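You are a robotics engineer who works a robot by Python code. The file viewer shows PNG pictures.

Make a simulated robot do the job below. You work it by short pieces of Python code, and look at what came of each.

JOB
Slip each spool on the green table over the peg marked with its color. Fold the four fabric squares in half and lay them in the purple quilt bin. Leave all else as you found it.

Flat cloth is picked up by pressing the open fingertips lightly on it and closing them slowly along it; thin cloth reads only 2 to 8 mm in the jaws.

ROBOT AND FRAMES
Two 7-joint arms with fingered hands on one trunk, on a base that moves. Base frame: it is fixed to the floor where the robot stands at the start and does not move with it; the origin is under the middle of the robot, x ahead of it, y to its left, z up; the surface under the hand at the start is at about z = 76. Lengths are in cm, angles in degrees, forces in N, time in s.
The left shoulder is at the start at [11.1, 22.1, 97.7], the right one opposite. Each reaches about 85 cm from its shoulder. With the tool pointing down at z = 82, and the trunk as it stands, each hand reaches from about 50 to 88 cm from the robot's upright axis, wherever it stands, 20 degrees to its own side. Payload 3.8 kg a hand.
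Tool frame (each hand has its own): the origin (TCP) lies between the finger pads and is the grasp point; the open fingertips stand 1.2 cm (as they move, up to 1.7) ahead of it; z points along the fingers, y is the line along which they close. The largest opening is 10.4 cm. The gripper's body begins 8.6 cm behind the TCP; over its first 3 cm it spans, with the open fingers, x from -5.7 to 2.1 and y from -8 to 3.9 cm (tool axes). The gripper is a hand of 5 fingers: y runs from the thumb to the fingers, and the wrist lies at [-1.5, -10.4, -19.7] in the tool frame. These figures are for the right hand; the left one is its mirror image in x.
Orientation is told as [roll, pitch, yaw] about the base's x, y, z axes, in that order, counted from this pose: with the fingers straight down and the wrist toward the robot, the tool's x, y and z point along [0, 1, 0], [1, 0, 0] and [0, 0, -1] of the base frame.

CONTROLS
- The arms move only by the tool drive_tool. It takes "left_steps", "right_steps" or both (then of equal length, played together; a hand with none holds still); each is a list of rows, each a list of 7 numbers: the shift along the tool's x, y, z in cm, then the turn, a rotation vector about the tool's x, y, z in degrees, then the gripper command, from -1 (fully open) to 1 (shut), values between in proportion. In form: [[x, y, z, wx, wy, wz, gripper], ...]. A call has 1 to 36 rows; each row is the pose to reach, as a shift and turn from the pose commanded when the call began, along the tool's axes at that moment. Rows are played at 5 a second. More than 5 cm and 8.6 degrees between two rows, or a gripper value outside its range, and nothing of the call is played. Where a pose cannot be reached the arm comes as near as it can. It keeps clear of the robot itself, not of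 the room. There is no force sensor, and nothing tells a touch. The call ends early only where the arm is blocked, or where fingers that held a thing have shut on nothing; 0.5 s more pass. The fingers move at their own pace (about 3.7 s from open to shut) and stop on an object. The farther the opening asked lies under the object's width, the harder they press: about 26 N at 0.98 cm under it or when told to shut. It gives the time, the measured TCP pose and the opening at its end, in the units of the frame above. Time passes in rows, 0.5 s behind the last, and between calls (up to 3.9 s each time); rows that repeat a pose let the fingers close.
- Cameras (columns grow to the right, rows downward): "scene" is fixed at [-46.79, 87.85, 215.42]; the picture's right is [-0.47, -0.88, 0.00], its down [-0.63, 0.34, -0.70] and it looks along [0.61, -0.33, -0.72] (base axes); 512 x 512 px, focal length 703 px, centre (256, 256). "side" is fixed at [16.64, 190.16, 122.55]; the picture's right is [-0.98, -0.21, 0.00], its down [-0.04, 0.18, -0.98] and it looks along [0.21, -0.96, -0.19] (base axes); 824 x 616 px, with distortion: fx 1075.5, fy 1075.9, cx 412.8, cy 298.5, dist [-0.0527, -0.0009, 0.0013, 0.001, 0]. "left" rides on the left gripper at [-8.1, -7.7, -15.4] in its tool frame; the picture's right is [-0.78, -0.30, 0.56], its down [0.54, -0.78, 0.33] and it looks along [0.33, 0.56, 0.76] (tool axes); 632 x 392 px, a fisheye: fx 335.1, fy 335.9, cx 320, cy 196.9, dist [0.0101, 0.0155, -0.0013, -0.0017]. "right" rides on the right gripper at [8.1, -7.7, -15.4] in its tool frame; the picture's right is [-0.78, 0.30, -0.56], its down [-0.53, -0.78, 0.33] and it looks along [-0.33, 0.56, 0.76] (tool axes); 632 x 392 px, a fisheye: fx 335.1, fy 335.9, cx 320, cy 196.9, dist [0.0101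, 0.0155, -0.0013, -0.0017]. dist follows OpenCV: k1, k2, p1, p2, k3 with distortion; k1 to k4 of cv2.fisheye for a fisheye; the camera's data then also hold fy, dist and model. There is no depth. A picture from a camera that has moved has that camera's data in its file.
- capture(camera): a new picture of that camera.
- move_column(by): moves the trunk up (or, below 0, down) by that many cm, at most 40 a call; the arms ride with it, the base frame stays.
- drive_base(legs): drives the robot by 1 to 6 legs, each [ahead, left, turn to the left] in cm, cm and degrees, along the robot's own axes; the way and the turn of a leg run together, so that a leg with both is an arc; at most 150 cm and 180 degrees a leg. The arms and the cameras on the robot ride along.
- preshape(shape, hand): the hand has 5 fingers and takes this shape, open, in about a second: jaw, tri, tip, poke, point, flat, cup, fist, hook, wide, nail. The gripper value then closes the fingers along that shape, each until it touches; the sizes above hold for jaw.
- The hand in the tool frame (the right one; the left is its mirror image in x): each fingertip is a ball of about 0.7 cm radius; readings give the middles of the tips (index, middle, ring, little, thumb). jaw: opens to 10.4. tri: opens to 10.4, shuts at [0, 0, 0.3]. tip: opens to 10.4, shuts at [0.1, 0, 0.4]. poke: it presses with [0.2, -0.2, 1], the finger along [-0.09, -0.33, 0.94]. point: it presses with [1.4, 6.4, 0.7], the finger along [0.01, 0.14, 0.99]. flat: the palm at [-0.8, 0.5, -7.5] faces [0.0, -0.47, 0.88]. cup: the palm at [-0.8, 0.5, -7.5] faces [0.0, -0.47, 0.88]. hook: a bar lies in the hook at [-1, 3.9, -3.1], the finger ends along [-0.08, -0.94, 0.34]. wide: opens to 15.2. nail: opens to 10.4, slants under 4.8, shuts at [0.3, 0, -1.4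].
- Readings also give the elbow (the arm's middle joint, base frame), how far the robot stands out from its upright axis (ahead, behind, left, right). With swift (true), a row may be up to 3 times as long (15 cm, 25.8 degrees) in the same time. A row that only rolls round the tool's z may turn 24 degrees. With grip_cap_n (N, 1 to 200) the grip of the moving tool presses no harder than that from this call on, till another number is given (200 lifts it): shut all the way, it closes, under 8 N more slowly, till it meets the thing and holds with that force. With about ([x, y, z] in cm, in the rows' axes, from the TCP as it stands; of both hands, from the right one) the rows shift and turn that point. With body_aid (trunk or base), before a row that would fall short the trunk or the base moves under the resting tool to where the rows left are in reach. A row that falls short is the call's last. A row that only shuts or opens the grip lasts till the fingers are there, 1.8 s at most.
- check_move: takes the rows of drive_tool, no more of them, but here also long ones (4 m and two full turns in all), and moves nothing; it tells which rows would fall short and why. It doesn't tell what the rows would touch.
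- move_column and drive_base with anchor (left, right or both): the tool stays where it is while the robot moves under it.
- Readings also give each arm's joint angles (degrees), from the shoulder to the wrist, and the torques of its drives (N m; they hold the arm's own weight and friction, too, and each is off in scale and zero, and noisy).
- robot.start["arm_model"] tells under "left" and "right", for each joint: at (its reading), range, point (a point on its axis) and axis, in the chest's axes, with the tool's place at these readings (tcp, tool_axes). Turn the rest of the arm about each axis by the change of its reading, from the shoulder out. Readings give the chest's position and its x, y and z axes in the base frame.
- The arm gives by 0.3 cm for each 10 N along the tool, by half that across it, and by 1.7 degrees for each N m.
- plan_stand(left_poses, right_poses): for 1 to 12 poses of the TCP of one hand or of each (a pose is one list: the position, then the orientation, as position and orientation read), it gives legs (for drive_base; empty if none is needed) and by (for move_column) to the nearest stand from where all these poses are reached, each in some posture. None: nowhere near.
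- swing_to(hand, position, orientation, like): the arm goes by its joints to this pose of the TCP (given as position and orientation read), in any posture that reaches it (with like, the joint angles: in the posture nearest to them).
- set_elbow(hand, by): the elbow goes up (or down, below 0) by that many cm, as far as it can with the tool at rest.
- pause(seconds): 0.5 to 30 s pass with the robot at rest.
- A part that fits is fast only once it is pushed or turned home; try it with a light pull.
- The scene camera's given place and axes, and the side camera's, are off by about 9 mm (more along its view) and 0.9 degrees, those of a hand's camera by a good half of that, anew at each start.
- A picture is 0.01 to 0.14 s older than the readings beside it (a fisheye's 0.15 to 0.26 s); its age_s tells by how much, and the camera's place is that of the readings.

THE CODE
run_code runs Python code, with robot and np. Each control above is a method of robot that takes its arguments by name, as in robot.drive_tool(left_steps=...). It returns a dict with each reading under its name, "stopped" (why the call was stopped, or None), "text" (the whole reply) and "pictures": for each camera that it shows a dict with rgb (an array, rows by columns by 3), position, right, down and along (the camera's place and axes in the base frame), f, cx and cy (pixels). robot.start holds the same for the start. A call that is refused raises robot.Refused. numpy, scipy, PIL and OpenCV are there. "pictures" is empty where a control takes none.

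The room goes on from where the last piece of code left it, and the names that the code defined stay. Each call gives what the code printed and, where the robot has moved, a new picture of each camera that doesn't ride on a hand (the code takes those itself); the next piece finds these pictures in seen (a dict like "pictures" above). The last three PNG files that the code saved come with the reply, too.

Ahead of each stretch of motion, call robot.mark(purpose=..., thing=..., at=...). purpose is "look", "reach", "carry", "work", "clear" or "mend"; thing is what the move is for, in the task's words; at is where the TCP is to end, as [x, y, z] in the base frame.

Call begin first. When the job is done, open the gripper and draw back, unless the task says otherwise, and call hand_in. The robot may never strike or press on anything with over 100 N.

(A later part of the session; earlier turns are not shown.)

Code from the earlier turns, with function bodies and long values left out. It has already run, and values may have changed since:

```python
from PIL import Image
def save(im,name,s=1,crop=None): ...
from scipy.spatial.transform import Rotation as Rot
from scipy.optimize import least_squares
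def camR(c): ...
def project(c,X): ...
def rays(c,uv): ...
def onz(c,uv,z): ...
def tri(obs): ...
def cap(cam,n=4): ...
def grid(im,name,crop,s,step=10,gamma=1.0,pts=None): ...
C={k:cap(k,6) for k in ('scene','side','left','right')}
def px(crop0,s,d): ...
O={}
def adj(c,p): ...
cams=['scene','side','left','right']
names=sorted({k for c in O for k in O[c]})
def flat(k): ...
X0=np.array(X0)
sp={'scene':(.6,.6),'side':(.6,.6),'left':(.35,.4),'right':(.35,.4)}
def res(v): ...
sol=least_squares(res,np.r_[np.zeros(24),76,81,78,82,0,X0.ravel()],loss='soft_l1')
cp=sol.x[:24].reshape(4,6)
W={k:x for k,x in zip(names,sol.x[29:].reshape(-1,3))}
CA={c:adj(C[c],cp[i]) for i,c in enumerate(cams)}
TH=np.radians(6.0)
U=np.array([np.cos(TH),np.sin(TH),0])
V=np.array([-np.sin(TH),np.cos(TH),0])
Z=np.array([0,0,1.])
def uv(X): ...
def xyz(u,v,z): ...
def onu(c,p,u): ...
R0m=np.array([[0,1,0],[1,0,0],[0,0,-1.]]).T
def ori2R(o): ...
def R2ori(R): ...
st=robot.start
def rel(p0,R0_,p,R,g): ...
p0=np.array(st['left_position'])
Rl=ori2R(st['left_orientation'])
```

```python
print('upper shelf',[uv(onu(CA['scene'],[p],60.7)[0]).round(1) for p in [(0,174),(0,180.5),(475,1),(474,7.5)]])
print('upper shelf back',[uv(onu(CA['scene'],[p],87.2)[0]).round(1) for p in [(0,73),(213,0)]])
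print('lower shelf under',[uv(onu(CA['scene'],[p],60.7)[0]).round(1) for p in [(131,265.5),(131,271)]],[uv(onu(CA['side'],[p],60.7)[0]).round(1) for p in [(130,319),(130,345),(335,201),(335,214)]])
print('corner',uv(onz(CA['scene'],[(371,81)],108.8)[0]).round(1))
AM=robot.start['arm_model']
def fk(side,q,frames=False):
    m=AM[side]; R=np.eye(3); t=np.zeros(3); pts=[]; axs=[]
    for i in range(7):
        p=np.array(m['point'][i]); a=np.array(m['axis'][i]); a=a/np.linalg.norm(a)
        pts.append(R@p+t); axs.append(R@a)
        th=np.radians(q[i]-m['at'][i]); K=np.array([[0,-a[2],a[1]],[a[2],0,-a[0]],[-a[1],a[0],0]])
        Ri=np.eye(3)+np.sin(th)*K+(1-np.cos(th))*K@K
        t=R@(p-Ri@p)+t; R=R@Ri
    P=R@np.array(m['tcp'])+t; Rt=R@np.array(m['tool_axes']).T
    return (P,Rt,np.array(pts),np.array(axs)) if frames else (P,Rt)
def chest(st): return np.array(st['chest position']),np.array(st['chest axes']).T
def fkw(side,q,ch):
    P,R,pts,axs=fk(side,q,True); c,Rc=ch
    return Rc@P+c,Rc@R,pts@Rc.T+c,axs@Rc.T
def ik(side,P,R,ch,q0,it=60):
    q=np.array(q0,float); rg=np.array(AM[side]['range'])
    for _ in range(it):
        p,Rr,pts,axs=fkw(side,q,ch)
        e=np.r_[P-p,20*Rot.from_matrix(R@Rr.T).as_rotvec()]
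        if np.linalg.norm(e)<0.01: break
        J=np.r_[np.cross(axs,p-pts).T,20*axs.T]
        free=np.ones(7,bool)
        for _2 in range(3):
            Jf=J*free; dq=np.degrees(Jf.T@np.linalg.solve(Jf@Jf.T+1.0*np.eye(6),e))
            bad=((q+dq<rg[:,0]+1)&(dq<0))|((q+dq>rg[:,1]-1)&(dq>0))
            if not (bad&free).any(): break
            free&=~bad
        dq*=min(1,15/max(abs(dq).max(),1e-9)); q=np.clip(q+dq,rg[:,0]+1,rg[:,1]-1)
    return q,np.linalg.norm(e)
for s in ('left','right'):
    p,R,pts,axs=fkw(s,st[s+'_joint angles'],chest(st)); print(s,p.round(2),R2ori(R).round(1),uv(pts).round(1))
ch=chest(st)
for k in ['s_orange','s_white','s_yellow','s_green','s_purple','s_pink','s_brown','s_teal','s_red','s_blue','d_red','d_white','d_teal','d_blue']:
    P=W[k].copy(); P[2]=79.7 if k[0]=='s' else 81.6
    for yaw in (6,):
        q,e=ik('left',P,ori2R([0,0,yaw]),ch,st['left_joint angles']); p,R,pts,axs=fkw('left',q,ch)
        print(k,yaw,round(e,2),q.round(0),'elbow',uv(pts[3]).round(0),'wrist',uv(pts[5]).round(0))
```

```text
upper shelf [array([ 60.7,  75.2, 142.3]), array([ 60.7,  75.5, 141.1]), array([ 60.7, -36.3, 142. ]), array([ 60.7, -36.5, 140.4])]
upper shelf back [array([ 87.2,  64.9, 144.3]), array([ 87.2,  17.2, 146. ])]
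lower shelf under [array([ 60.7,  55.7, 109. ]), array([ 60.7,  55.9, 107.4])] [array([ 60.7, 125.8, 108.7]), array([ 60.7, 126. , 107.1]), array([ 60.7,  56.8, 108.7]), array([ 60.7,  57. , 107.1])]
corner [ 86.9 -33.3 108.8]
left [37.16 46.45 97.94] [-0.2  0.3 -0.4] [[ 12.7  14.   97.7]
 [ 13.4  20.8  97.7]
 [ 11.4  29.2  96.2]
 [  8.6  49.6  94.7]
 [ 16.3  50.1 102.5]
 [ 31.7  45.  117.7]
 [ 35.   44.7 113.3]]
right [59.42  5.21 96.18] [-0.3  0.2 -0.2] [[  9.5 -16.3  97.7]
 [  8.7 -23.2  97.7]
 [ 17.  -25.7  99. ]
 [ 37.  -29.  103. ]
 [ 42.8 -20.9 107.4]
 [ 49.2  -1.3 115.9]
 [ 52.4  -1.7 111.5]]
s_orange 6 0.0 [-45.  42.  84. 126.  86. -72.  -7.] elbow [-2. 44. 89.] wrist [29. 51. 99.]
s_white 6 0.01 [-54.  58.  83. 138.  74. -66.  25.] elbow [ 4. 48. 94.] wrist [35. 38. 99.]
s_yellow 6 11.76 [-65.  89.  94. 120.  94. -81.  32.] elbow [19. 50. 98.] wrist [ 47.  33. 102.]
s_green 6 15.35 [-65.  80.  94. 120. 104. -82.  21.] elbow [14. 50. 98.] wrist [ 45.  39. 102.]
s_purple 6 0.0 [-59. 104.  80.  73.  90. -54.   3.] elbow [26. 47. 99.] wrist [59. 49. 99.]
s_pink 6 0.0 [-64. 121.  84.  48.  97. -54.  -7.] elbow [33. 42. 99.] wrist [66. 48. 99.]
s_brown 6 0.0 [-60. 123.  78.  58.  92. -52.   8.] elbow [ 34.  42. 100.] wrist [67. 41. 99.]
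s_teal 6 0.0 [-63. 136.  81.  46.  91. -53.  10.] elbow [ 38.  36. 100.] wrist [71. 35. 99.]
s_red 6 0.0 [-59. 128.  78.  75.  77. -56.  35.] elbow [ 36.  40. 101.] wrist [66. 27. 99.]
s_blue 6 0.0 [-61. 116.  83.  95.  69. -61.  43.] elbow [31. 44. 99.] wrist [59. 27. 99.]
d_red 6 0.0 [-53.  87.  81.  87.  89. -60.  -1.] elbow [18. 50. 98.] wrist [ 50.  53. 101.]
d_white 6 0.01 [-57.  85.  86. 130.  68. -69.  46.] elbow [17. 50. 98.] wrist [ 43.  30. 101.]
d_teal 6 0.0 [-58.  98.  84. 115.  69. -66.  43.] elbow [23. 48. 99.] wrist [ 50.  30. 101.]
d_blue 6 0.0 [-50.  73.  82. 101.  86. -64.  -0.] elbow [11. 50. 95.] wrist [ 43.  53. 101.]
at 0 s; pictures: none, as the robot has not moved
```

```python
from scipy.spatial.transform import Slerp
ST=dict(robot.start); LOG=[]
def upd(r):
    for k,v in r.items():
        if k not in('pictures',): ST[k]=v
    return r
def pose(side): return np.array(ST[side+'_position'],float),ori2R(ST[side+'_orientation'])
def G(w): return float(np.clip(1-2*w/10.4,-1,1))
def TR(yaw=0,pitch=0,roll=0):
    # orientation in the table's frame; pitch>0 tips the fingers away from the robot
    return Rot.from_euler('z',6+yaw,degrees=True).as_matrix()@Rot.from_euler('y',-pitch,degrees=True).as_matrix()@Rot.from_euler('x',roll,degrees=True).as_matrix()@R0m
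def dense(wps,blend=2.0,n=40):
    # wps: list of (p,R,g); polyline with rounded corners -> dense samples
    P=np.array([w[0] for w in wps],float); k=len(P); out=[]
    L=np.linalg.norm(np.diff(P,axis=0),axis=1)
    sl=Slerp(np.arange(k),Rot.from_matrix([w[1] for w in wps])); gs=np.array([w[2] for w in wps])
    s=np.linspace(0,k-1,(k-1)*n+1)
    X=np.stack([np.interp(s,np.arange(k),P[:,j]) for j in range(3)],1)
    bl=np.broadcast_to(blend,(k,)) if np.ndim(blend)==0 else blend
    for i in range(1,k-1):
        if L[i-1]<1e-6 or L[i]<1e-6 or bl[i]<=0: continue
        a=min(.5,bl[i]/L[i-1]); b=min(.5,bl[i]/L[i])
        A=P[i]+(P[i-1]-P[i])*a; B=P[i]+(P[i+1]-P[i])*b
        m=(s>=i-a)&(s<=i+b); t=np.where(s[m]<i,.5*(s[m]-(i-a))/a,.5+.5*(s[m]-i)/b)[:,None]
        X[m]=(1-t)**2*A+2*t*(1-t)*P[i]+t**2*B
    return s,X,sl,gs
def plan(paths,v=3.5,w=6.5,blend=2.0,ease=(1,1),nmin=1,gs_=0.16):
    # paths: side-> waypoints (the first is the present pose); v may be one speed per segment
    D={k:dense(p,blend) for k,p in paths.items()}; s=next(iter(D.values()))[0]; cost=np.zeros(len(s)-1)
    vv=np.broadcast_to(v,(int(round(s[-1])),))[np.minimum(s[:-1].astype(int),int(round(s[-1]))-1)]
    for k,(s,X,sl,gs) in D.items():
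        Rr=sl(s); ang=np.degrees((Rr[:-1].inv()*Rr[1:]).magnitude())
        cost=np.maximum(cost,np.maximum(np.linalg.norm(np.diff(X,axis=0),axis=1)/vv,ang/w))
    cost+=1e-9; c=np.r_[0,np.cumsum(cost)]; T=c[-1]
    n=max(nmin,int(np.ceil(T+0.6*ease[0]+0.6*ease[1]-1e-3)))
    wt=np.ones(n)
    if n>=3:
        if ease[0]: wt[0]=.5
        if ease[1]: wt[-1]=.4
    cc=np.cumsum(wt)/wt.sum()*T; ss=np.interp(cc,c,s); ss[-1]=s[-1]
    return {k:[(np.array([np.interp(t,s,X[:,j]) for j in range(3)]),sl(t).as_matrix(),float(np.interp(t,np.arange(len(gs)),gs))) for t in ss] for k,(s,X,sl,gs) in D.items()}
GR={'left':-1.,'right':-1.}; CMD={}
def rows_of(side,poses,base=None):
    p0,R_=base if base is not None else pose(side)
    return [[float(x) for x in rel(p0,R_,p,R,g)] for p,R,g in poses]
def show(r,sides=('left',)):
    print('t',r.get('time_s'),'stopped:',r['stopped'])
    for s in sides:
        o=ST[s+'_orientation']; print(' ',s,'uvz',uv(ST[s+'_position']).round(2),'ori',o,'w',ST[s+'_grip_width'],'elbow',uv(ST[s+'_elbow']).round(1),'q',ST[s+'_joint angles'])
def play(pl,usecmd=False,quiet=False,**kw):
    n=len(next(iter(pl.values()))); i=0; base={s:(CMD[s] if usecmd else pose(s)) for s in pl}
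    while i<n:
        j=min(n,i+36)
        r=upd(robot.drive_tool(**{s+'_steps':rows_of(s,pl[s][i:j],base[s]) for s in pl},**kw))
        for s in pl: base[s]=pl[s][j-1][:2]; CMD[s]=base[s]; GR[s]=pl[s][j-1][2]
        i=j
        if r['stopped'] or 'short' in r['text']:
            print(r['text'][:600]); break
    if not quiet: show(r,list(pl))
    return r
def here(side,usecmd=False):
    p,R=CMD[side] if usecmd else pose(side); return (p,R,GR[side])
def chk(pl):
    r=robot.check_move(**{s+'_steps':rows_of(s,pl[s][:36]) for s in pl}); return r['text'].split('\n')[0]
for k in ['s_yellow','s_green','s_white']:
    for yaw in (0,-30,-45,-60,-75,-90):
        P=W[k].copy(); P[2]=79.7
        best=min((ik('left',P,TR(yaw),ch,q0) for q0 in ([-54,58,83,138,74,-66,25],[0,20,30,130,60,-90,0],[40,20,-20,130,30,-100,0])),key=lambda a:a[1])
        q,e=best; p,R,pts,axs=fkw('left',q,ch)
        print(k,yaw,round(e,2),q.round(0),'elbow',uv(pts[3]).round(0), robot.check_move(left_steps=[rel(p0,Rl,P,TR(yaw),0)])['text'].split('\n')[0][:150])
```

```text
s_yellow 0 6.12 [-59.  78.  89. 138.  82. -75.  42.] elbow [13. 50. 97.] left hand would fall short: row 1 (row 1: joint 4 at its end (1 is at the shoulder); short by 11.0 cm and 3.0 degrees; the last pose is in reach with 
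s_yellow -30 3.35 [-56.  68.  84. 138.  97. -64.   0.] elbow [ 9. 50. 96.] left hand would fall short: row 1 (row 1: joint 4 at its end (1 is at the shoulder); short by 6.1 cm and 6.0 degrees; the last pose is in reach with t
s_yellow -45 0.0 [-52.  63.  80. 143.  98. -63. -14.] elbow [ 6. 49. 94.] every row is in reach
s_yellow -60 0.0 [  12.   40.   36.  137.   86. -105.  -27.] elbow [15. 41. 77.] every row is in reach
s_yellow -75 0.0 [  16.   44.   32.  132.   93. -108.  -38.] elbow [16. 42. 78.] every row is in reach
s_yellow -90 0.0 [  22.   46.   26.  126.   98. -113.  -49.] elbow [19. 42. 78.] every row is in reach
s_green 0 9.65 [-62.  68.  93. 138.  95. -77.  30.] elbow [ 8. 50. 97.] left hand would fall short: row 1 (row 1: joint 4 at its end (1 is at the shoulder); short by 13.6 cm and 3.0 degrees; the last pose is in reach with 
s_green -30 6.54 [-59.  59.  87. 138. 109. -68. -12.] elbow [ 4. 48. 95.] left hand would fall short: row 1 (row 1: joint 4 at its end (1 is at the shoulder); short by 10.7 cm and 10.0 degrees; the last pose is in reach with
s_green -45 4.74 [-57.  58.  85. 138. 113. -69. -27.] elbow [ 4. 48. 95.] left hand would fall short: row 1 (row 1: joint 4 at its end (1 is at the shoulder); short by 8.3 cm and 12.0 degrees; the last pose is in reach with 
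s_green -60 2.95 [-54.  59.  82. 138. 117. -73. -40.] elbow [ 4. 48. 94.] left hand would fall short: row 1 (row 1: joint 4 at its end (1 is at the shoulder); short by 3.8 cm and 8.0 degrees; the last pose is in reach with t
s_green -75 0.0 [-49.  58.  79. 142. 116. -77. -49.] elbow [ 4. 48. 93.] every row is in reach
s_green -90 0.0 [-48.  64.  77. 137. 121. -82. -61.] elbow [ 7. 49. 94.] every row is in reach
s_white 0 0.0 [  3.  40.  48. 138.  56. -99.  10.] elbow [11. 42. 77.] every row is in reach
s_white -30 0.0 [  13.   38.   48.  128.   71. -105.  -21.] elbow [14. 40. 76.] every row is in reach
s_white -45 0.0 [  11.   43.   47.  122.   82. -105.  -32.] elbow [14. 43. 78.] every row is in reach
s_white -60 0.0 [  19.   43.   42.  115.   85. -113.  -45.] elbow [17. 42. 78.] every row is in reach
s_white -75 0.0 [  10.   57.   40.  110.  100. -105.  -57.] elbow [15. 46. 83.] every row is in reach
s_white -90 0.0 [  16.   61.   32.  104.  104. -111.  -69.] elbow [17. 47. 85.] every row is in reach
at 0 s; pictures: scene, side
```

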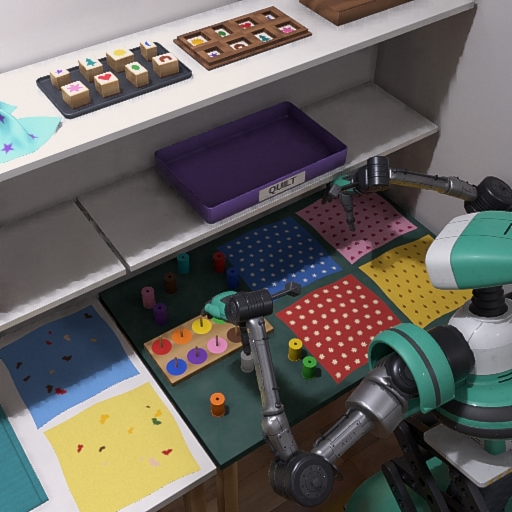

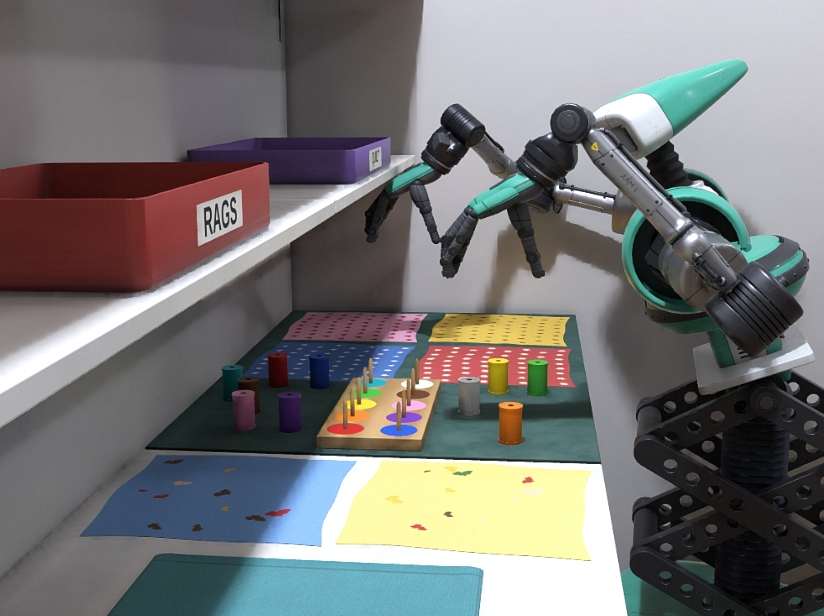

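```python
Pg=W['s_orange'].copy(); Pg[2]=79.7
robot.mark(purpose='reach',thing='orange spool',at=Pg.tolist())
r=upd(robot.preshape(shape='tri',hand='left')); print(r['left_fingertips'],r['left_grip_width'])
pl=plan({'left':[here('left'),(Pg+[0,0,7],TR(),G(6.5)),(Pg+[0,0,4.0],TR(),G(5.5))]},v=[2.5,2])
print(len(pl['left']),chk(pl))
r=play(pl); print(r['text'])
c1=cap('left'); grid(c1['rgb'],'a.png',(0,0,632,392),2.4,step=20,gamma=.7,pts=project(c1,np.array([W[k] for k in names if k[:2] in('s_','d_')])))
```

```text
[[-0.78, 5.79, 0.36], [0.87, 5.87, 0.41], [2.47, -0.84, -5.02], [3.65, -0.95, -5.53], [-0.01, -5.9, 0.31]] 10.21
9 every row is in reach
t 3.2 stopped: None
  left uvz [39.08 49.41 83.71] ori [0.0, 0.0, 5.9] w 5.29 elbow [-0.6 45.2 89.3] q [-42.0, 45.3, 89.3, 124.6, 87.7, -79.2, -4.8]
time_s: 3.2
left_position: [33.7, 53.22, 83.71]
left_orientation: [0.0, 0.0, 5.9]
left_grip_width: 5.29
left_shape: tri
left_fingertips: [[-0.93, 3.28, 0.4], [0.9, 3.53, 0.36], [2.47, -0.65, -5.57], [3.65, -0.79, -6.19], [-0.01, -3.28, 0.3]]
left_joint angles: [-42.0, 45.3, 89.3, 124.6, 87.7, -79.2, -4.8]
left_joint torques: [-1.21, 4.56, 5.18, 1.53, 0.05, 0.82, 0.06]
left_elbow: [-5.3, 44.88, 89.31]
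right_position: [59.47, 5.22, 96.06]
right_orientation: [-0.4, 0.2, -0.2]
right_grip_width: 10.37
right_shape: jaw
right_fingertips: [[0.65, 5.78, 0.37], [-1.07, 5.94, 0.4], [-2.81, 5.91, 0.02], [-4.3, 5.75, -1.91], [-0.01, -5.88, 0.19]]
right_joint angles: [119.4, 11.1, -69.6, 86.0, 60.6, -101.2, 66.9]
right_joint torques: [17.07, 2.61, 8.33, -2.2, -0.93, 0.17, -0.02]
right_elbow: [39.8, -25.0, 103.09]
left joints allow a turn about the tool's z of: [100.0, -90.0]
trunk travel left (down, up): [-8.1, 37.6]
robot x, y, heading: [-0.13, 0.14, 0.1]
stands out: [67.0, 33.0, 60.0, 32.0]
chest position: [7.37, -0.02, 99.15]
chest axes: [[0.934, -0.0001, -0.3572], [0.0, 1.0, -0.0001], [0.3572, 0.0001, 0.934]]
at 3 s; pictures: scene, side, a.png
```

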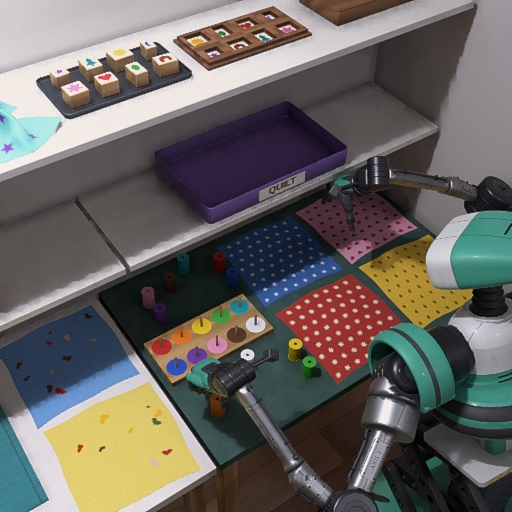

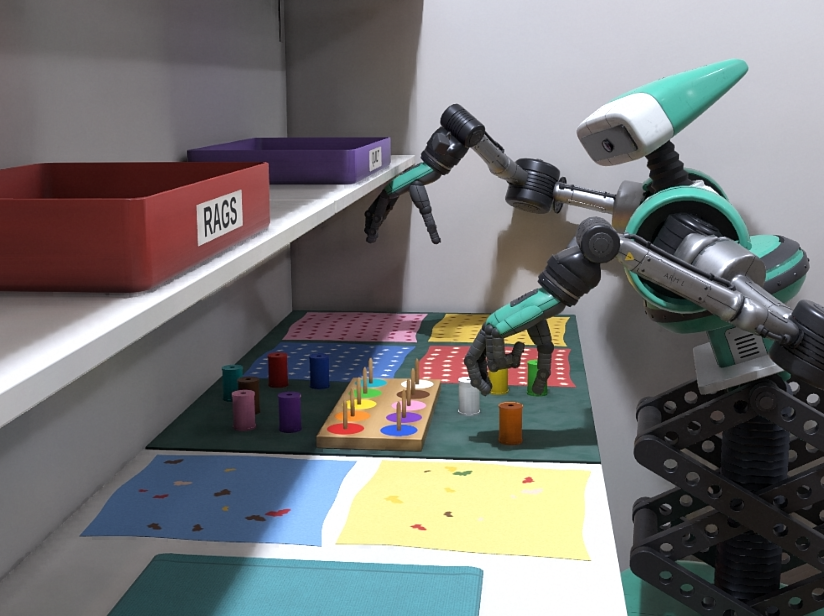

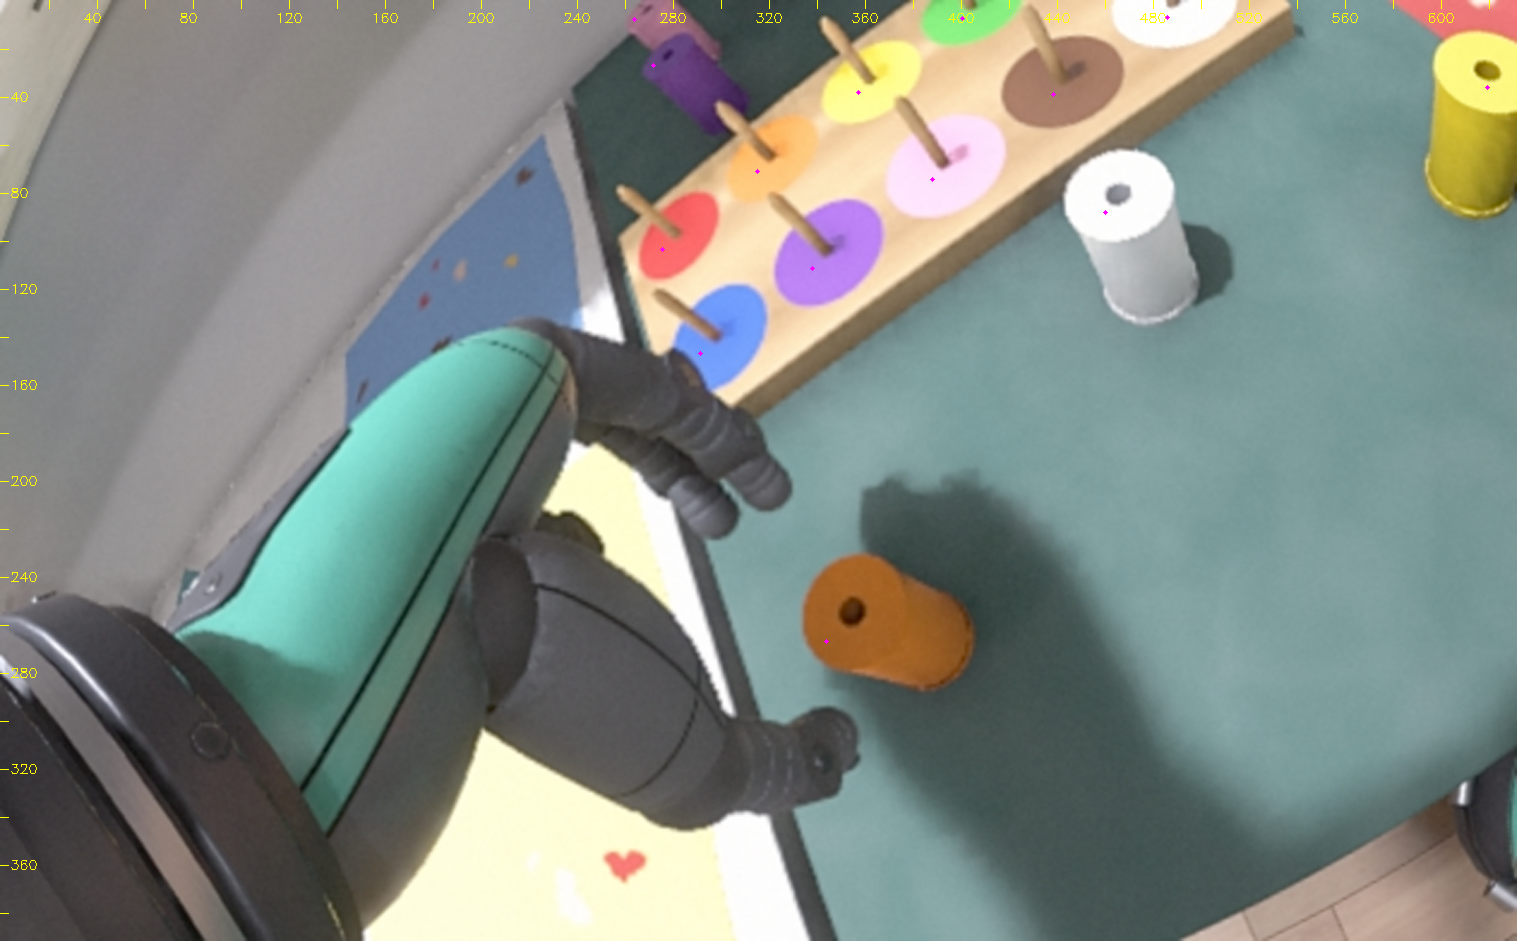

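```python
def tips(side):
    p,R=pose(side); return np.array(ST[side+'_fingertips'])@R.T+p
VIEWS=[dict(c=C['left'],pose=(np.array(robot.start['left_position']),ori2R(robot.start['left_orientation'])),tips=np.array(robot.start['left_fingertips'])),dict(c=c1,pose=pose('left'),tips=np.array(ST['left_fingertips']))]
print(project(c1,tips('left')))
grid(c1['rgb'],'a.png',(270,170,420,340),7,gamma=.6,pts=project(c1,tips('left')))
grid(c1['rgb'],'b.png',(250,0,550,170),5,gamma=1)
s1=cap('side'); grid(s1['rgb'],'c.png',(440,290,600,450),7,gamma=.6,pts=project(adj(s1,cp[1]),tips('left')))
```

```text
[[318.65482305 205.89631242]
 [294.89219196 217.69758474]
 [215.97949811 270.69087369]
 [191.51564617 281.1116057 ]
 [340.57953189 311.85820264]]
at 3 s; pictures: a.png, b.png, c.png
```

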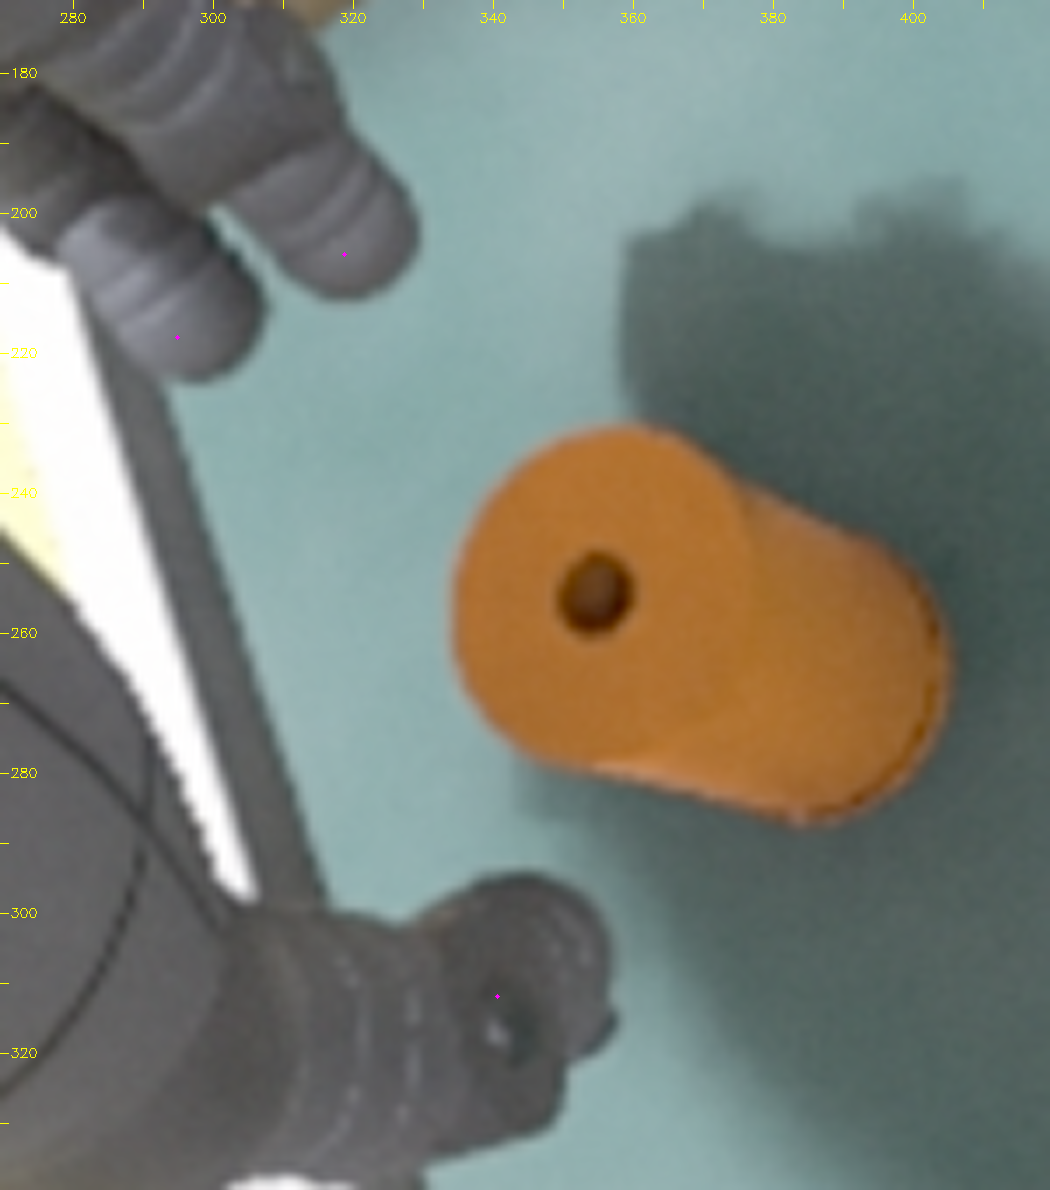

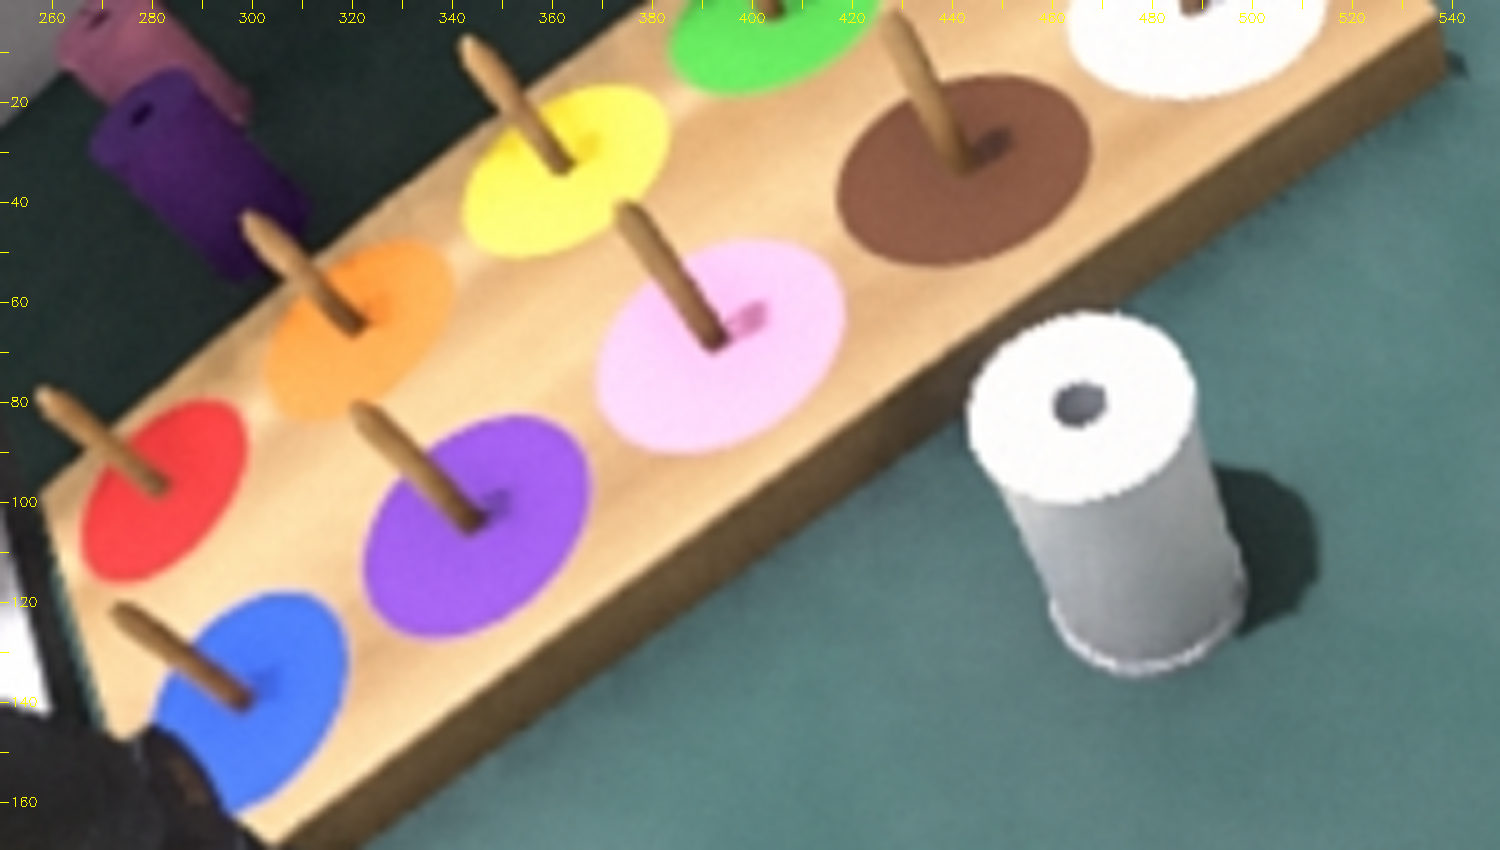

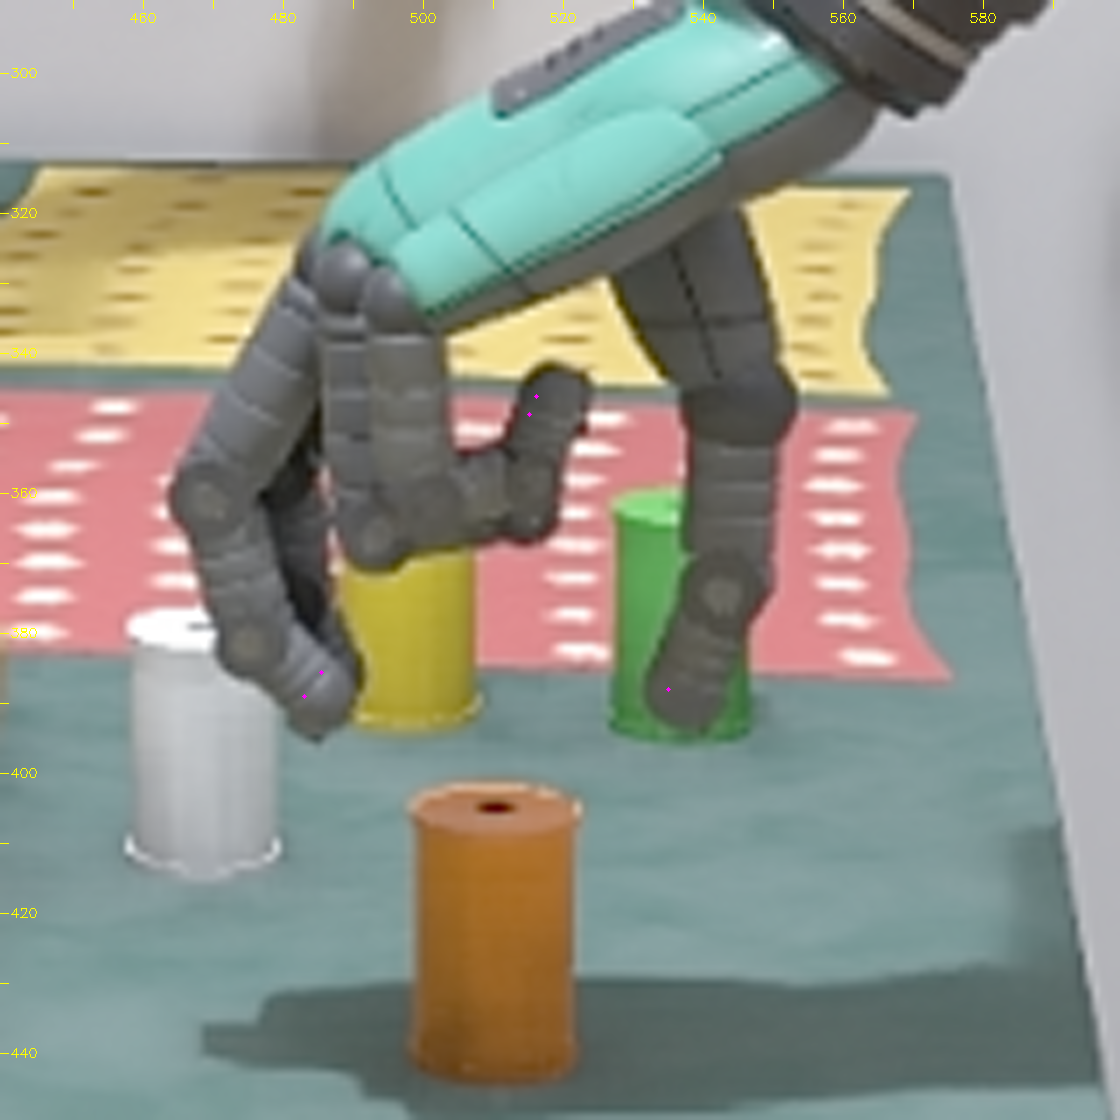

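```python
from scipy.ndimage import map_coordinates, gaussian_filter1d
def samp(im,pts):
    return np.stack([map_coordinates(im[...,k],[pts[...,1],pts[...,0]],order=1,mode='nearest') for k in range(3)],-1)
def edges(im,p,nrm,hw,sig=0.7,prior=0.0,lum=1.0):
    t=np.arange(-hw-2,hw+2.01,.25); S=samp(im,p[:,None,:]+t[None,:,None]*nrm[:,None,:])
    S=S-(1-lum)*S.mean(-1,keepdims=True)
    g=np.linalg.norm(gaussian_filter1d(S,sig*4,axis=1,order=1),axis=-1)*4
    gw=g*np.exp(-prior*(t/hw)**2); gw[:,abs(t)>hw]=0; i=np.clip(gw.argmax(1),1,len(t)-2); k=np.arange(len(p))
    a,b,c_=g[k,i-1],g[k,i],g[k,i+1]; d=np.clip(.5*(a-c_)/(a-2*b+c_-1e-9),-1,1)
    off=t[i]+.25*d; H,Wd=im.shape[:2]
    ok=(b>=a)&(b>=c_)&(p[:,0]>hw+2)&(p[:,0]<Wd-hw-3)&(p[:,1]>hw+2)&(p[:,1]<H-hw-3)
    return p+off[:,None]*nrm,np.where(ok,b,0)
def circ(cen,r,n=48,ax=Z):
    a=np.linspace(0,2*np.pi,n,endpoint=False); e1=np.cross(ax,[0,1,0]); e1/=np.linalg.norm(e1); e2=np.cross(ax,e1)
    d=np.cos(a)[:,None]*e1+np.sin(a)[:,None]*e2
    return cen+r*d,d
def cnorm(p):
    tg=np.roll(p,-1,0)-np.roll(p,1,0); n=np.stack([tg[:,1],-tg[:,0]],1); n/=np.linalg.norm(n,axis=1)[:,None]+1e-9
    return n*np.sign(((p-p.mean(0))*n).sum())
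def fitcirc(c,cen,r,hws=(5,2.5,1.5),freer=True,thr=4,n=64):
    cen=np.array(cen,float); im=np.asarray(c['rgb'],float); r0=r
    for hw in hws:
        X,d=circ(cen,r,n); p=project(c,X); nr=cnorm(p); e,g=edges(im,p,nr,hw,prior=.5); m=g>thr
        if m.sum()<10: return None
        f=lambda v:np.r_[((project(c,cen+[v[0],v[1],0]+(r+v[2])*d[m])-e[m])*nr[m]).sum(1),(r+v[2]-r0)*(.3 if freer else 100)]
        s=least_squares(f,[0,0,0],loss='cauchy',f_scale=max(.3,hw/5)); cen=cen+[s.x[0],s.x[1],0]; r+=s.x[2]
    inl=(abs(s.fun[:-1])<.6).sum()/n
    return project(c,cen)[0],r,inl
COL=['red','orange','yellow','green','teal','blue','purple','pink','brown','white']
def pnp(c,obs,sp_=(.5,.7)):
    X=np.array([o[0] for o in obs]); p=np.array([o[1] for o in obs])
    s=least_squares(lambda v:np.r_[(project(adj(c,v),X)-p).ravel()/.3,v[:3]/sp_[0],v[3:]/sp_[1]],np.zeros(6),loss='soft_l1')
    return adj(c,s.x),s.x,s.fun[:-6].reshape(-1,2)*.3
man=px((250,0),5,dict(d_red=(163,490),d_orange=(357,328),d_yellow=(565,167),d_blue=(246,703),d_purple=(476,524),d_pink=(717,342),d_brown=(964,167),s_white=(1079,404),s_purple=(141,114)))
man['s_orange']=np.array([354.5,254.4]); man['s_yellow']=np.array([1487/2.4-.5,69/2.4-.5])
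c1a,v,e=pnp(c1,[(W[k],man[k]) for k in man]); print(v.round(2),abs(e).max())
C['scene2']=cap('scene',8); C['side2']=s1
FE={}
for nm,c in (('L0',CA['left']),('L1',c1a),('scene',adj(C['scene2'],cp[0])),('side',CA['side'])):
    FE[nm]={}
    for k in COL:
        o=fitcirc(c,W['d_'+k],2.42,hws=(3,2,1.5) if nm[0]=='L' else (1.5,1.2))
        if o and o[2]>.45: FE[nm]['d_'+k]=o[0]; print(nm,k,(o[0]-project(c,W['d_'+k])[0]).round(2),round(o[1],3),round(o[2],2))
        if nm[0]=='L':
            o=fitcirc(c,W['s_'+k],.35,hws=(2,1.5),n=32); o2=fitcirc(c,W['s_'+k],1.5,hws=(2.5,1.5))
            if o and o[2]>.7: FE[nm]['s_'+k]=o[0]; print('   spool',k,(o[0]-project(c,W['s_'+k])[0]).round(2),round(o[1],3),round(o[2],2),None if o2 is None else ((o2[0]-o[0]).round(2),round(o2[1],3),round(o2[2],2)))
```

```text
[-0.54  0.47  0.5   0.67  0.45  0.02] 0.536249864918716
L0 red [-0.27 -0.01] 2.438 0.66
   spool red [0.02 0.26] 0.359 0.75 (array([ 0.24, -0.19]), np.float64(1.6), np.float64(0.66))
L0 orange [-0.31  0.18] 2.476 0.58
L0 yellow [-0.27  0.39] 2.496 0.75
   spool yellow [0.09 0.05] 0.377 0.94 (array([0.09, 0.06]), np.float64(1.62), np.float64(0.84))
L0 green [-0.27  0.1 ] 2.428 0.73
   spool green [0.13 0.15] 0.383 0.91 (array([-0.04,  0.04]), np.float64(1.612), np.float64(0.84))
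L0 teal [-0.28  0.1 ] 2.423 0.84
   spool teal [0.14 0.47] 0.374 0.88 (array([0.07, 0.03]), np.float64(1.524), np.float64(0.66))
L0 blue [-0.62  0.18] 2.456 0.73
   spool blue [ 0.16 -0.2 ] 0.382 0.94 (array([-0.49,  0.11]), np.float64(1.576), np.float64(0.56))
L0 purple [-0.61  0.11] 2.461 0.7
   spool purple [ 0.11 -0.01] 0.362 0.97 (array([0.13, 0.34]), np.float64(1.619), np.float64(0.45))
L0 pink [-0.52 -0.05] 2.503 0.72
   spool pink [ 0.01 -0.07] 0.36 0.81 (array([ 0.17, -0.14]), np.float64(1.605), np.float64(0.73))
L0 brown [-0.55 -0.04] 2.459 0.84
   spool brown [0.24 0.07] 0.343 0.88 (array([-0.13,  0.14]), np.float64(1.619), np.float64(0.61))
L0 white [-0.36 -0.36] 2.527 0.64
   spool white [0.04 0.37] 0.362 0.78 (array([ 0.02, -0.06]), np.float64(1.61), np.float64(0.75))
L1 red [-0.14 -0.18] 2.437 0.78
L1 orange [-0.09  0.05] 2.467 0.62
   spool orange [ 0.26 -0.11] 0.397 0.78 None
L1 yellow [-0.23  0.32] 2.496 0.64
   spool yellow [0.26 0.51] 0.395 0.84 (array([-0.06, -0.05]), np.float64(1.603), np.float64(0.52))
L1 blue [-0.55 -0.09] 2.459 0.59
L1 purple [-0.61 -0.03] 2.471 0.77
   spool purple [ 0.42 -0.03] 0.39 0.81 (array([-0.26,  0.26]), np.float64(1.593), np.float64(0.47))
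L1 pink [-0.61 -0.07] 2.504 0.72
L1 brown [-0.65  0.01] 2.467 0.78
   spool white [0.23 0.68] 0.378 0.75 None
scene red [0.03 0.09] 2.431 0.86
scene orange [-0.    0.21] 2.439 0.7
scene yellow [-0.01  0.3 ] 2.474 0.89
scene green [-0.1   0.16] 2.407 0.86
scene teal [-0.08  0.17] 2.374 0.83
scene blue [-0.06  0.14] 2.429 0.84
scene purple [-0.18  0.07] 2.426 0.7
scene pink [-0.14  0.11] 2.466 0.84
scene brown [-0.15  0.19] 2.44 0.86
scene white [-0.01  0.03] 2.489 0.83
side red [-0.04  0.08] 2.458 0.92
side orange [0.3  0.09] 2.42 0.5
side yellow [0.62 0.06] 2.412 0.58
side green [-0.06  0.15] 2.443 0.58
side teal [-0.25  0.12] 2.44 0.61
side blue [-0.14  0.15] 2.449 0.89
side purple [-0.15  0.11] 2.458 0.77
side pink [-0.06  0.12] 2.464 0.56
side brown [-0.07  0.19] 2.451 0.56
side white [-0.18  0.05] 2.489 0.62
at 3 s; pictures: none, as the robot has not moved
```

```python
FE['L1']['s_orange']=FE['L1'].get('s_orange',man['s_orange'])
for k in COL:
    if 's_'+k in O['scene']: FE['scene']['s_'+k]=O['scene']['s_'+k]
    FE['side']['s_'+k]=O['side']['s_'+k]
def handcam(side,P,R,mount,base):
    # camera from a tool pose; mount=(position, axes rows) in the tool frame
    c=dict(base); c['position']=P+R@mount[0]; c['right'],c['down'],c['along']=mount[1]@R.T; return c
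def nominal_mount(c,P,R): return R.T@(c['position']-P), camR(c)@R
M0=nominal_mount(c1,*VIEWS[1]['pose']); print(M0, nominal_mount(VIEWS[0]['c'],*VIEWS[0]['pose']))
def mountof(m,M0=M0): return M0[0]+m[:3], M0[1]@Rot.from_rotvec(np.radians(m[3:])).as_matrix().T
def perturb(P,R,e): return P+e[:3], Rot.from_rotvec(np.radians(e[3:])).as_matrix()@R
def board(b):
    u0,v0,an,a,bb,z=b; d={}; ca,sa=np.cos(np.radians(an)),np.sin(np.radians(an))
    for i,k in enumerate(COL):
        du=(.5 if i<5 else -.5)*a; dv=(2-i%5)*bb
        d['d_'+k]=xyz(u0+ca*du-sa*dv,v0+sa*du+ca*dv,z)
    return d
tipobs=np.array([(318.8,201.8),(297,213.5),(345,306)]); tipT=VIEWS[1]['tips'][[0,1,4]]
sidetips=np.array([(440+320/7-.5,290+708/7-.5),(440+690/7-.5,290+690/7-.5)])
def res2(v):
    m=v[:6]; e=v[6:18].reshape(2,6); f=v[18:30].reshape(2,6); Pt=board(v[30:36]); zs=v[36]
    for i,k in enumerate(COL): Pt['s_'+k]=np.r_[v[37+2*i:39+2*i],zs]
    cs={'L0':handcam('left',*perturb(*VIEWS[0]['pose'],e[0]),mountof(m),c1),'L1':handcam('left',*perturb(*VIEWS[1]['pose'],e[1]),mountof(m),c1),'scene':adj(C['scene'],f[0]),'side':adj(C['side'],f[1])}
    r=[]
    for n_,c in cs.items():
        ks=list(FE[n_]); r+=list(((project(c,[Pt[k] for k in ks])-[FE[n_][k] for k in ks])/.2).ravel())
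    P,R=perturb(*VIEWS[1]['pose'],e[1])
    r+=list(((project(cs['L1'],tipT@R.T+P)-tipobs)/1.2).ravel())
    r+=list(((project(cs['side'],tipT[[1,2]]@R.T+P)-sidetips)/1.0).ravel())
    r+=list(m[:3]/.3)+list(m[3:]/.35)+list(e[:,:3].ravel()/.2)+list(e[:,3:].ravel()/.25)+list((e[0,:3]-e[1,:3])/.12)+list((e[0,3:]-e[1,3:])/.25)
    r+=list((f-cp[:2]).ravel()/.3)+[(zs-v[35]-3.2)/.15]
    res2.out=(cs,Pt); return np.array(r)
v0=np.r_[np.zeros(18),cp[:2].ravel(),57.3,40.15,0,7.2,5.68,77.8,81,np.ravel([W['s_'+k][:2] for k in COL])]
s2=least_squares(res2,v0,loss='soft_l1'); res2(s2.x); cs,PT=res2.out
print('rms',np.sqrt(np.mean(s2.fun**2)),'mount',s2.x[:6].round(2),'arm',s2.x[6:18].reshape(2,6).round(2),'fixed',s2.x[18:30].reshape(2,6).round(2),'board',s2.x[30:37].round(3))
for n_,c in cs.items(): print(n_,{k:(project(c,PT[k])[0]-FE[n_][k]).round(1).tolist() for k in FE[n_]})
MOUNT={'left':mountof(s2.x[:6])}; FIX={'scene':s2.x[18:24],'side':s2.x[24:30]}; BRD=s2.x[30:36]
P,R=perturb(*VIEWS[1]['pose'],s2.x[12:18]); print('orange top in tool',(R.T@(PT['s_orange']-P)).round(2)); print((project(cs['L1'],tipT@R.T+P)-tipobs).round(1))
for k in PT: print(k,uv(PT[k]).round(2))
```

```text
(array([ -8.16072907,  -7.70970174, -15.41      ]), array([[-0.77607666, -0.29704841,  0.5562    ],
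       [ 0.53465954, -0.77755987,  0.3308    ],
       [ 0.33430329,  0.55419958,  0.7623    ]])) (array([ -8.1372889 ,  -7.74163696, -15.39801892]), array([[-0.77578373, -0.29731896,  0.55650054],
       [ 0.53563734, -0.77653937,  0.33186165],
       [ 0.33340997,  0.55554349,  0.76168102]]))
rms 0.46683639389443976 mount [ 0.03 -0.29 -0.18  0.05  0.45  0.08] arm [[-0.02 -0.02 -0.    0.04 -0.11 -0.02]
 [-0.02  0.03  0.01  0.05  0.06  0.04]] fixed [[ 0.35 -0.2   0.3  -0.54 -0.06 -0.39]
 [ 0.16 -0.19 -0.06  0.39 -0.29  0.28]] board [5.7655e+01 3.9565e+01 5.9000e-02 7.2090e+00 5.6980e+00 7.7598e+01
 8.0796e+01]
L0 {'d_red': [-0.0, 0.0], 's_red': [0.1, -0.0], 'd_orange': [0.1, 0.0], 'd_yellow': [-0.0, -0.1], 's_yellow': [0.0, 0.0], 'd_green': [0.1, 0.1], 's_green': [-0.0, -0.1], 'd_teal': [-0.0, -0.0], 's_teal': [-0.1, -0.1], 'd_blue': [0.0, 0.0], 's_blue': [-0.0, 0.1], 'd_purple': [0.0, -0.0], 's_purple': [-0.1, -0.1], 'd_pink': [0.0, 0.1], 's_pink': [0.0, 0.0], 'd_brown': [-0.0, 0.0], 's_brown': [-0.0, -0.0], 'd_white': [0.0, -0.0], 's_white': [0.0, 0.0]}
L1 {'d_red': [0.0, -0.0], 'd_orange': [-0.0, 0.1], 's_orange': [-0.0, -0.0], 'd_yellow': [0.0, -0.0], 's_yellow': [0.0, -0.0], 'd_blue': [-0.1, 0.1], 'd_purple': [0.0, 0.0], 's_purple': [-0.1, -0.1], 'd_pink': [0.1, 0.1], 'd_brown': [0.0, 0.1], 's_white': [-0.1, -0.1]}
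scene {'d_red': [0.0, -0.1], 'd_orange': [0.0, -0.1], 'd_yellow': [-0.1, -0.1], 'd_green': [0.0, -0.0], 'd_teal': [-0.0, -0.1], 'd_blue': [0.0, -0.0], 'd_purple': [0.0, 0.0], 'd_pink': [-0.0, -0.0], 'd_brown': [-0.1, -0.1], 'd_white': [-0.1, -0.0], 's_red': [-0.0, 0.2], 's_orange': [0.1, 0.1], 's_yellow': [-0.0, 0.0], 's_green': [0.0, 0.0], 's_teal': [0.1, 0.0], 's_blue': [0.1, 0.0], 's_purple': [0.0, 0.1], 's_pink': [-0.0, 0.1], 's_brown': [0.0, -0.1]}
side {'d_red': [0.1, -0.1], 'd_orange': [-0.1, 0.0], 'd_yellow': [-0.5, 0.1], 'd_green': [0.2, -0.1], 'd_teal': [0.2, -0.0], 'd_blue': [0.0, -0.1], 'd_purple': [-0.0, -0.0], 'd_pink': [-0.1, -0.0], 'd_brown': [-0.2, -0.1], 'd_white': [-0.1, -0.0], 's_red': [-0.1, 0.0], 's_orange': [0.0, -0.0], 's_yellow': [-0.0, -0.1], 's_green': [0.1, 0.2], 's_teal': [0.0, 0.1], 's_blue': [-0.1, -0.1], 's_purple': [0.1, 0.1], 's_pink': [-0.0, -0.1], 's_brown': [0.0, 0.1], 's_white': [0.3, 0.3]}
orange top in tool [-0.69  0.2   2.92]
[[ 2.2  0.4]
 [ 0.6  0.6]
 [-1.7  0.2]]
d_red [61.25 50.97 77.6 ]
d_orange [61.25 45.27 77.6 ]
d_yellow [61.26 39.57 77.6 ]
d_green [61.27 33.87 77.6 ]
d_teal [61.27 28.17 77.6 ]
d_blue [54.04 50.96 77.6 ]
d_purple [54.04 45.26 77.6 ]
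d_pink [54.05 39.56 77.6 ]
d_brown [54.06 33.86 77.6 ]
d_white [54.06 28.16 77.6 ]
s_red [76.82 24.39 80.8 ]
s_orange [39.26 48.75 80.8 ]
s_yellow [41.74 25.07 80.8 ]
s_green [35.68 25.49 80.8 ]
s_teal [81.96 32.55 80.8 ]
s_blue [70.06 24.5  80.8 ]
s_purple [69.89 46.45 80.8 ]
s_pink [76.48 46.24 80.8 ]
s_brown [77.7  39.09 80.8 ]
s_white [45.54 36.39 80.8 ]
at 3 s; pictures: none, as the robot has not moved
```

```python
def hcam(side='left',n=4):
    c=cap(side,n); return handcam(side,*pose(side),MOUNT[side],c)
def fcam(name,n=4): return adj(cap(name,n),FIX[name])
GC=np.array([0,0.15,-1.3])   # where the spool's top should sit in the tool frame
def grasp_pose(k,R): return PT['s_'+k]-R@GC
R=TR(); Pg=grasp_pose('orange',R)
robot.mark(purpose='reach',thing='orange spool',at=Pg.tolist())
pl=plan({'left':[here('left'),(Pg+[0,0,2],R,G(5.0)),(Pg,R,G(4.6))]},v=1.8,blend=1)
pl['left']+= [(Pg,R,1.0)]
r=play(pl,grip_cap_n=8); print(r['left_fingertips'])
c=hcam(); a=grid(c['rgb'],None,(260,170,420,330),5,gamma=.6); s=fcam('side'); b=grid(s['rgb'],None,(460,360,560,460),8,gamma=.6)
Image.fromarray(np.hstack([a,b])).save('a.png')
```

```text
t 6.0 stopped: None
  left uvz [39.09 48.75 79.55] ori [0.0, 0.0, 6.0] w 2.51 elbow [-2.  44.2 88.7] q [-43.1, 41.7, 82.8, 126.9, 84.2, -72.9, -5.8]
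[[-0.88, 1.87, 0.41], [0.91, 1.8, 0.45], [2.48, -0.72, -5.99], [3.66, -0.73, -6.61], [-0.04, -2.26, 0.27]]
at 6 s; pictures: scene, side, a.png
```

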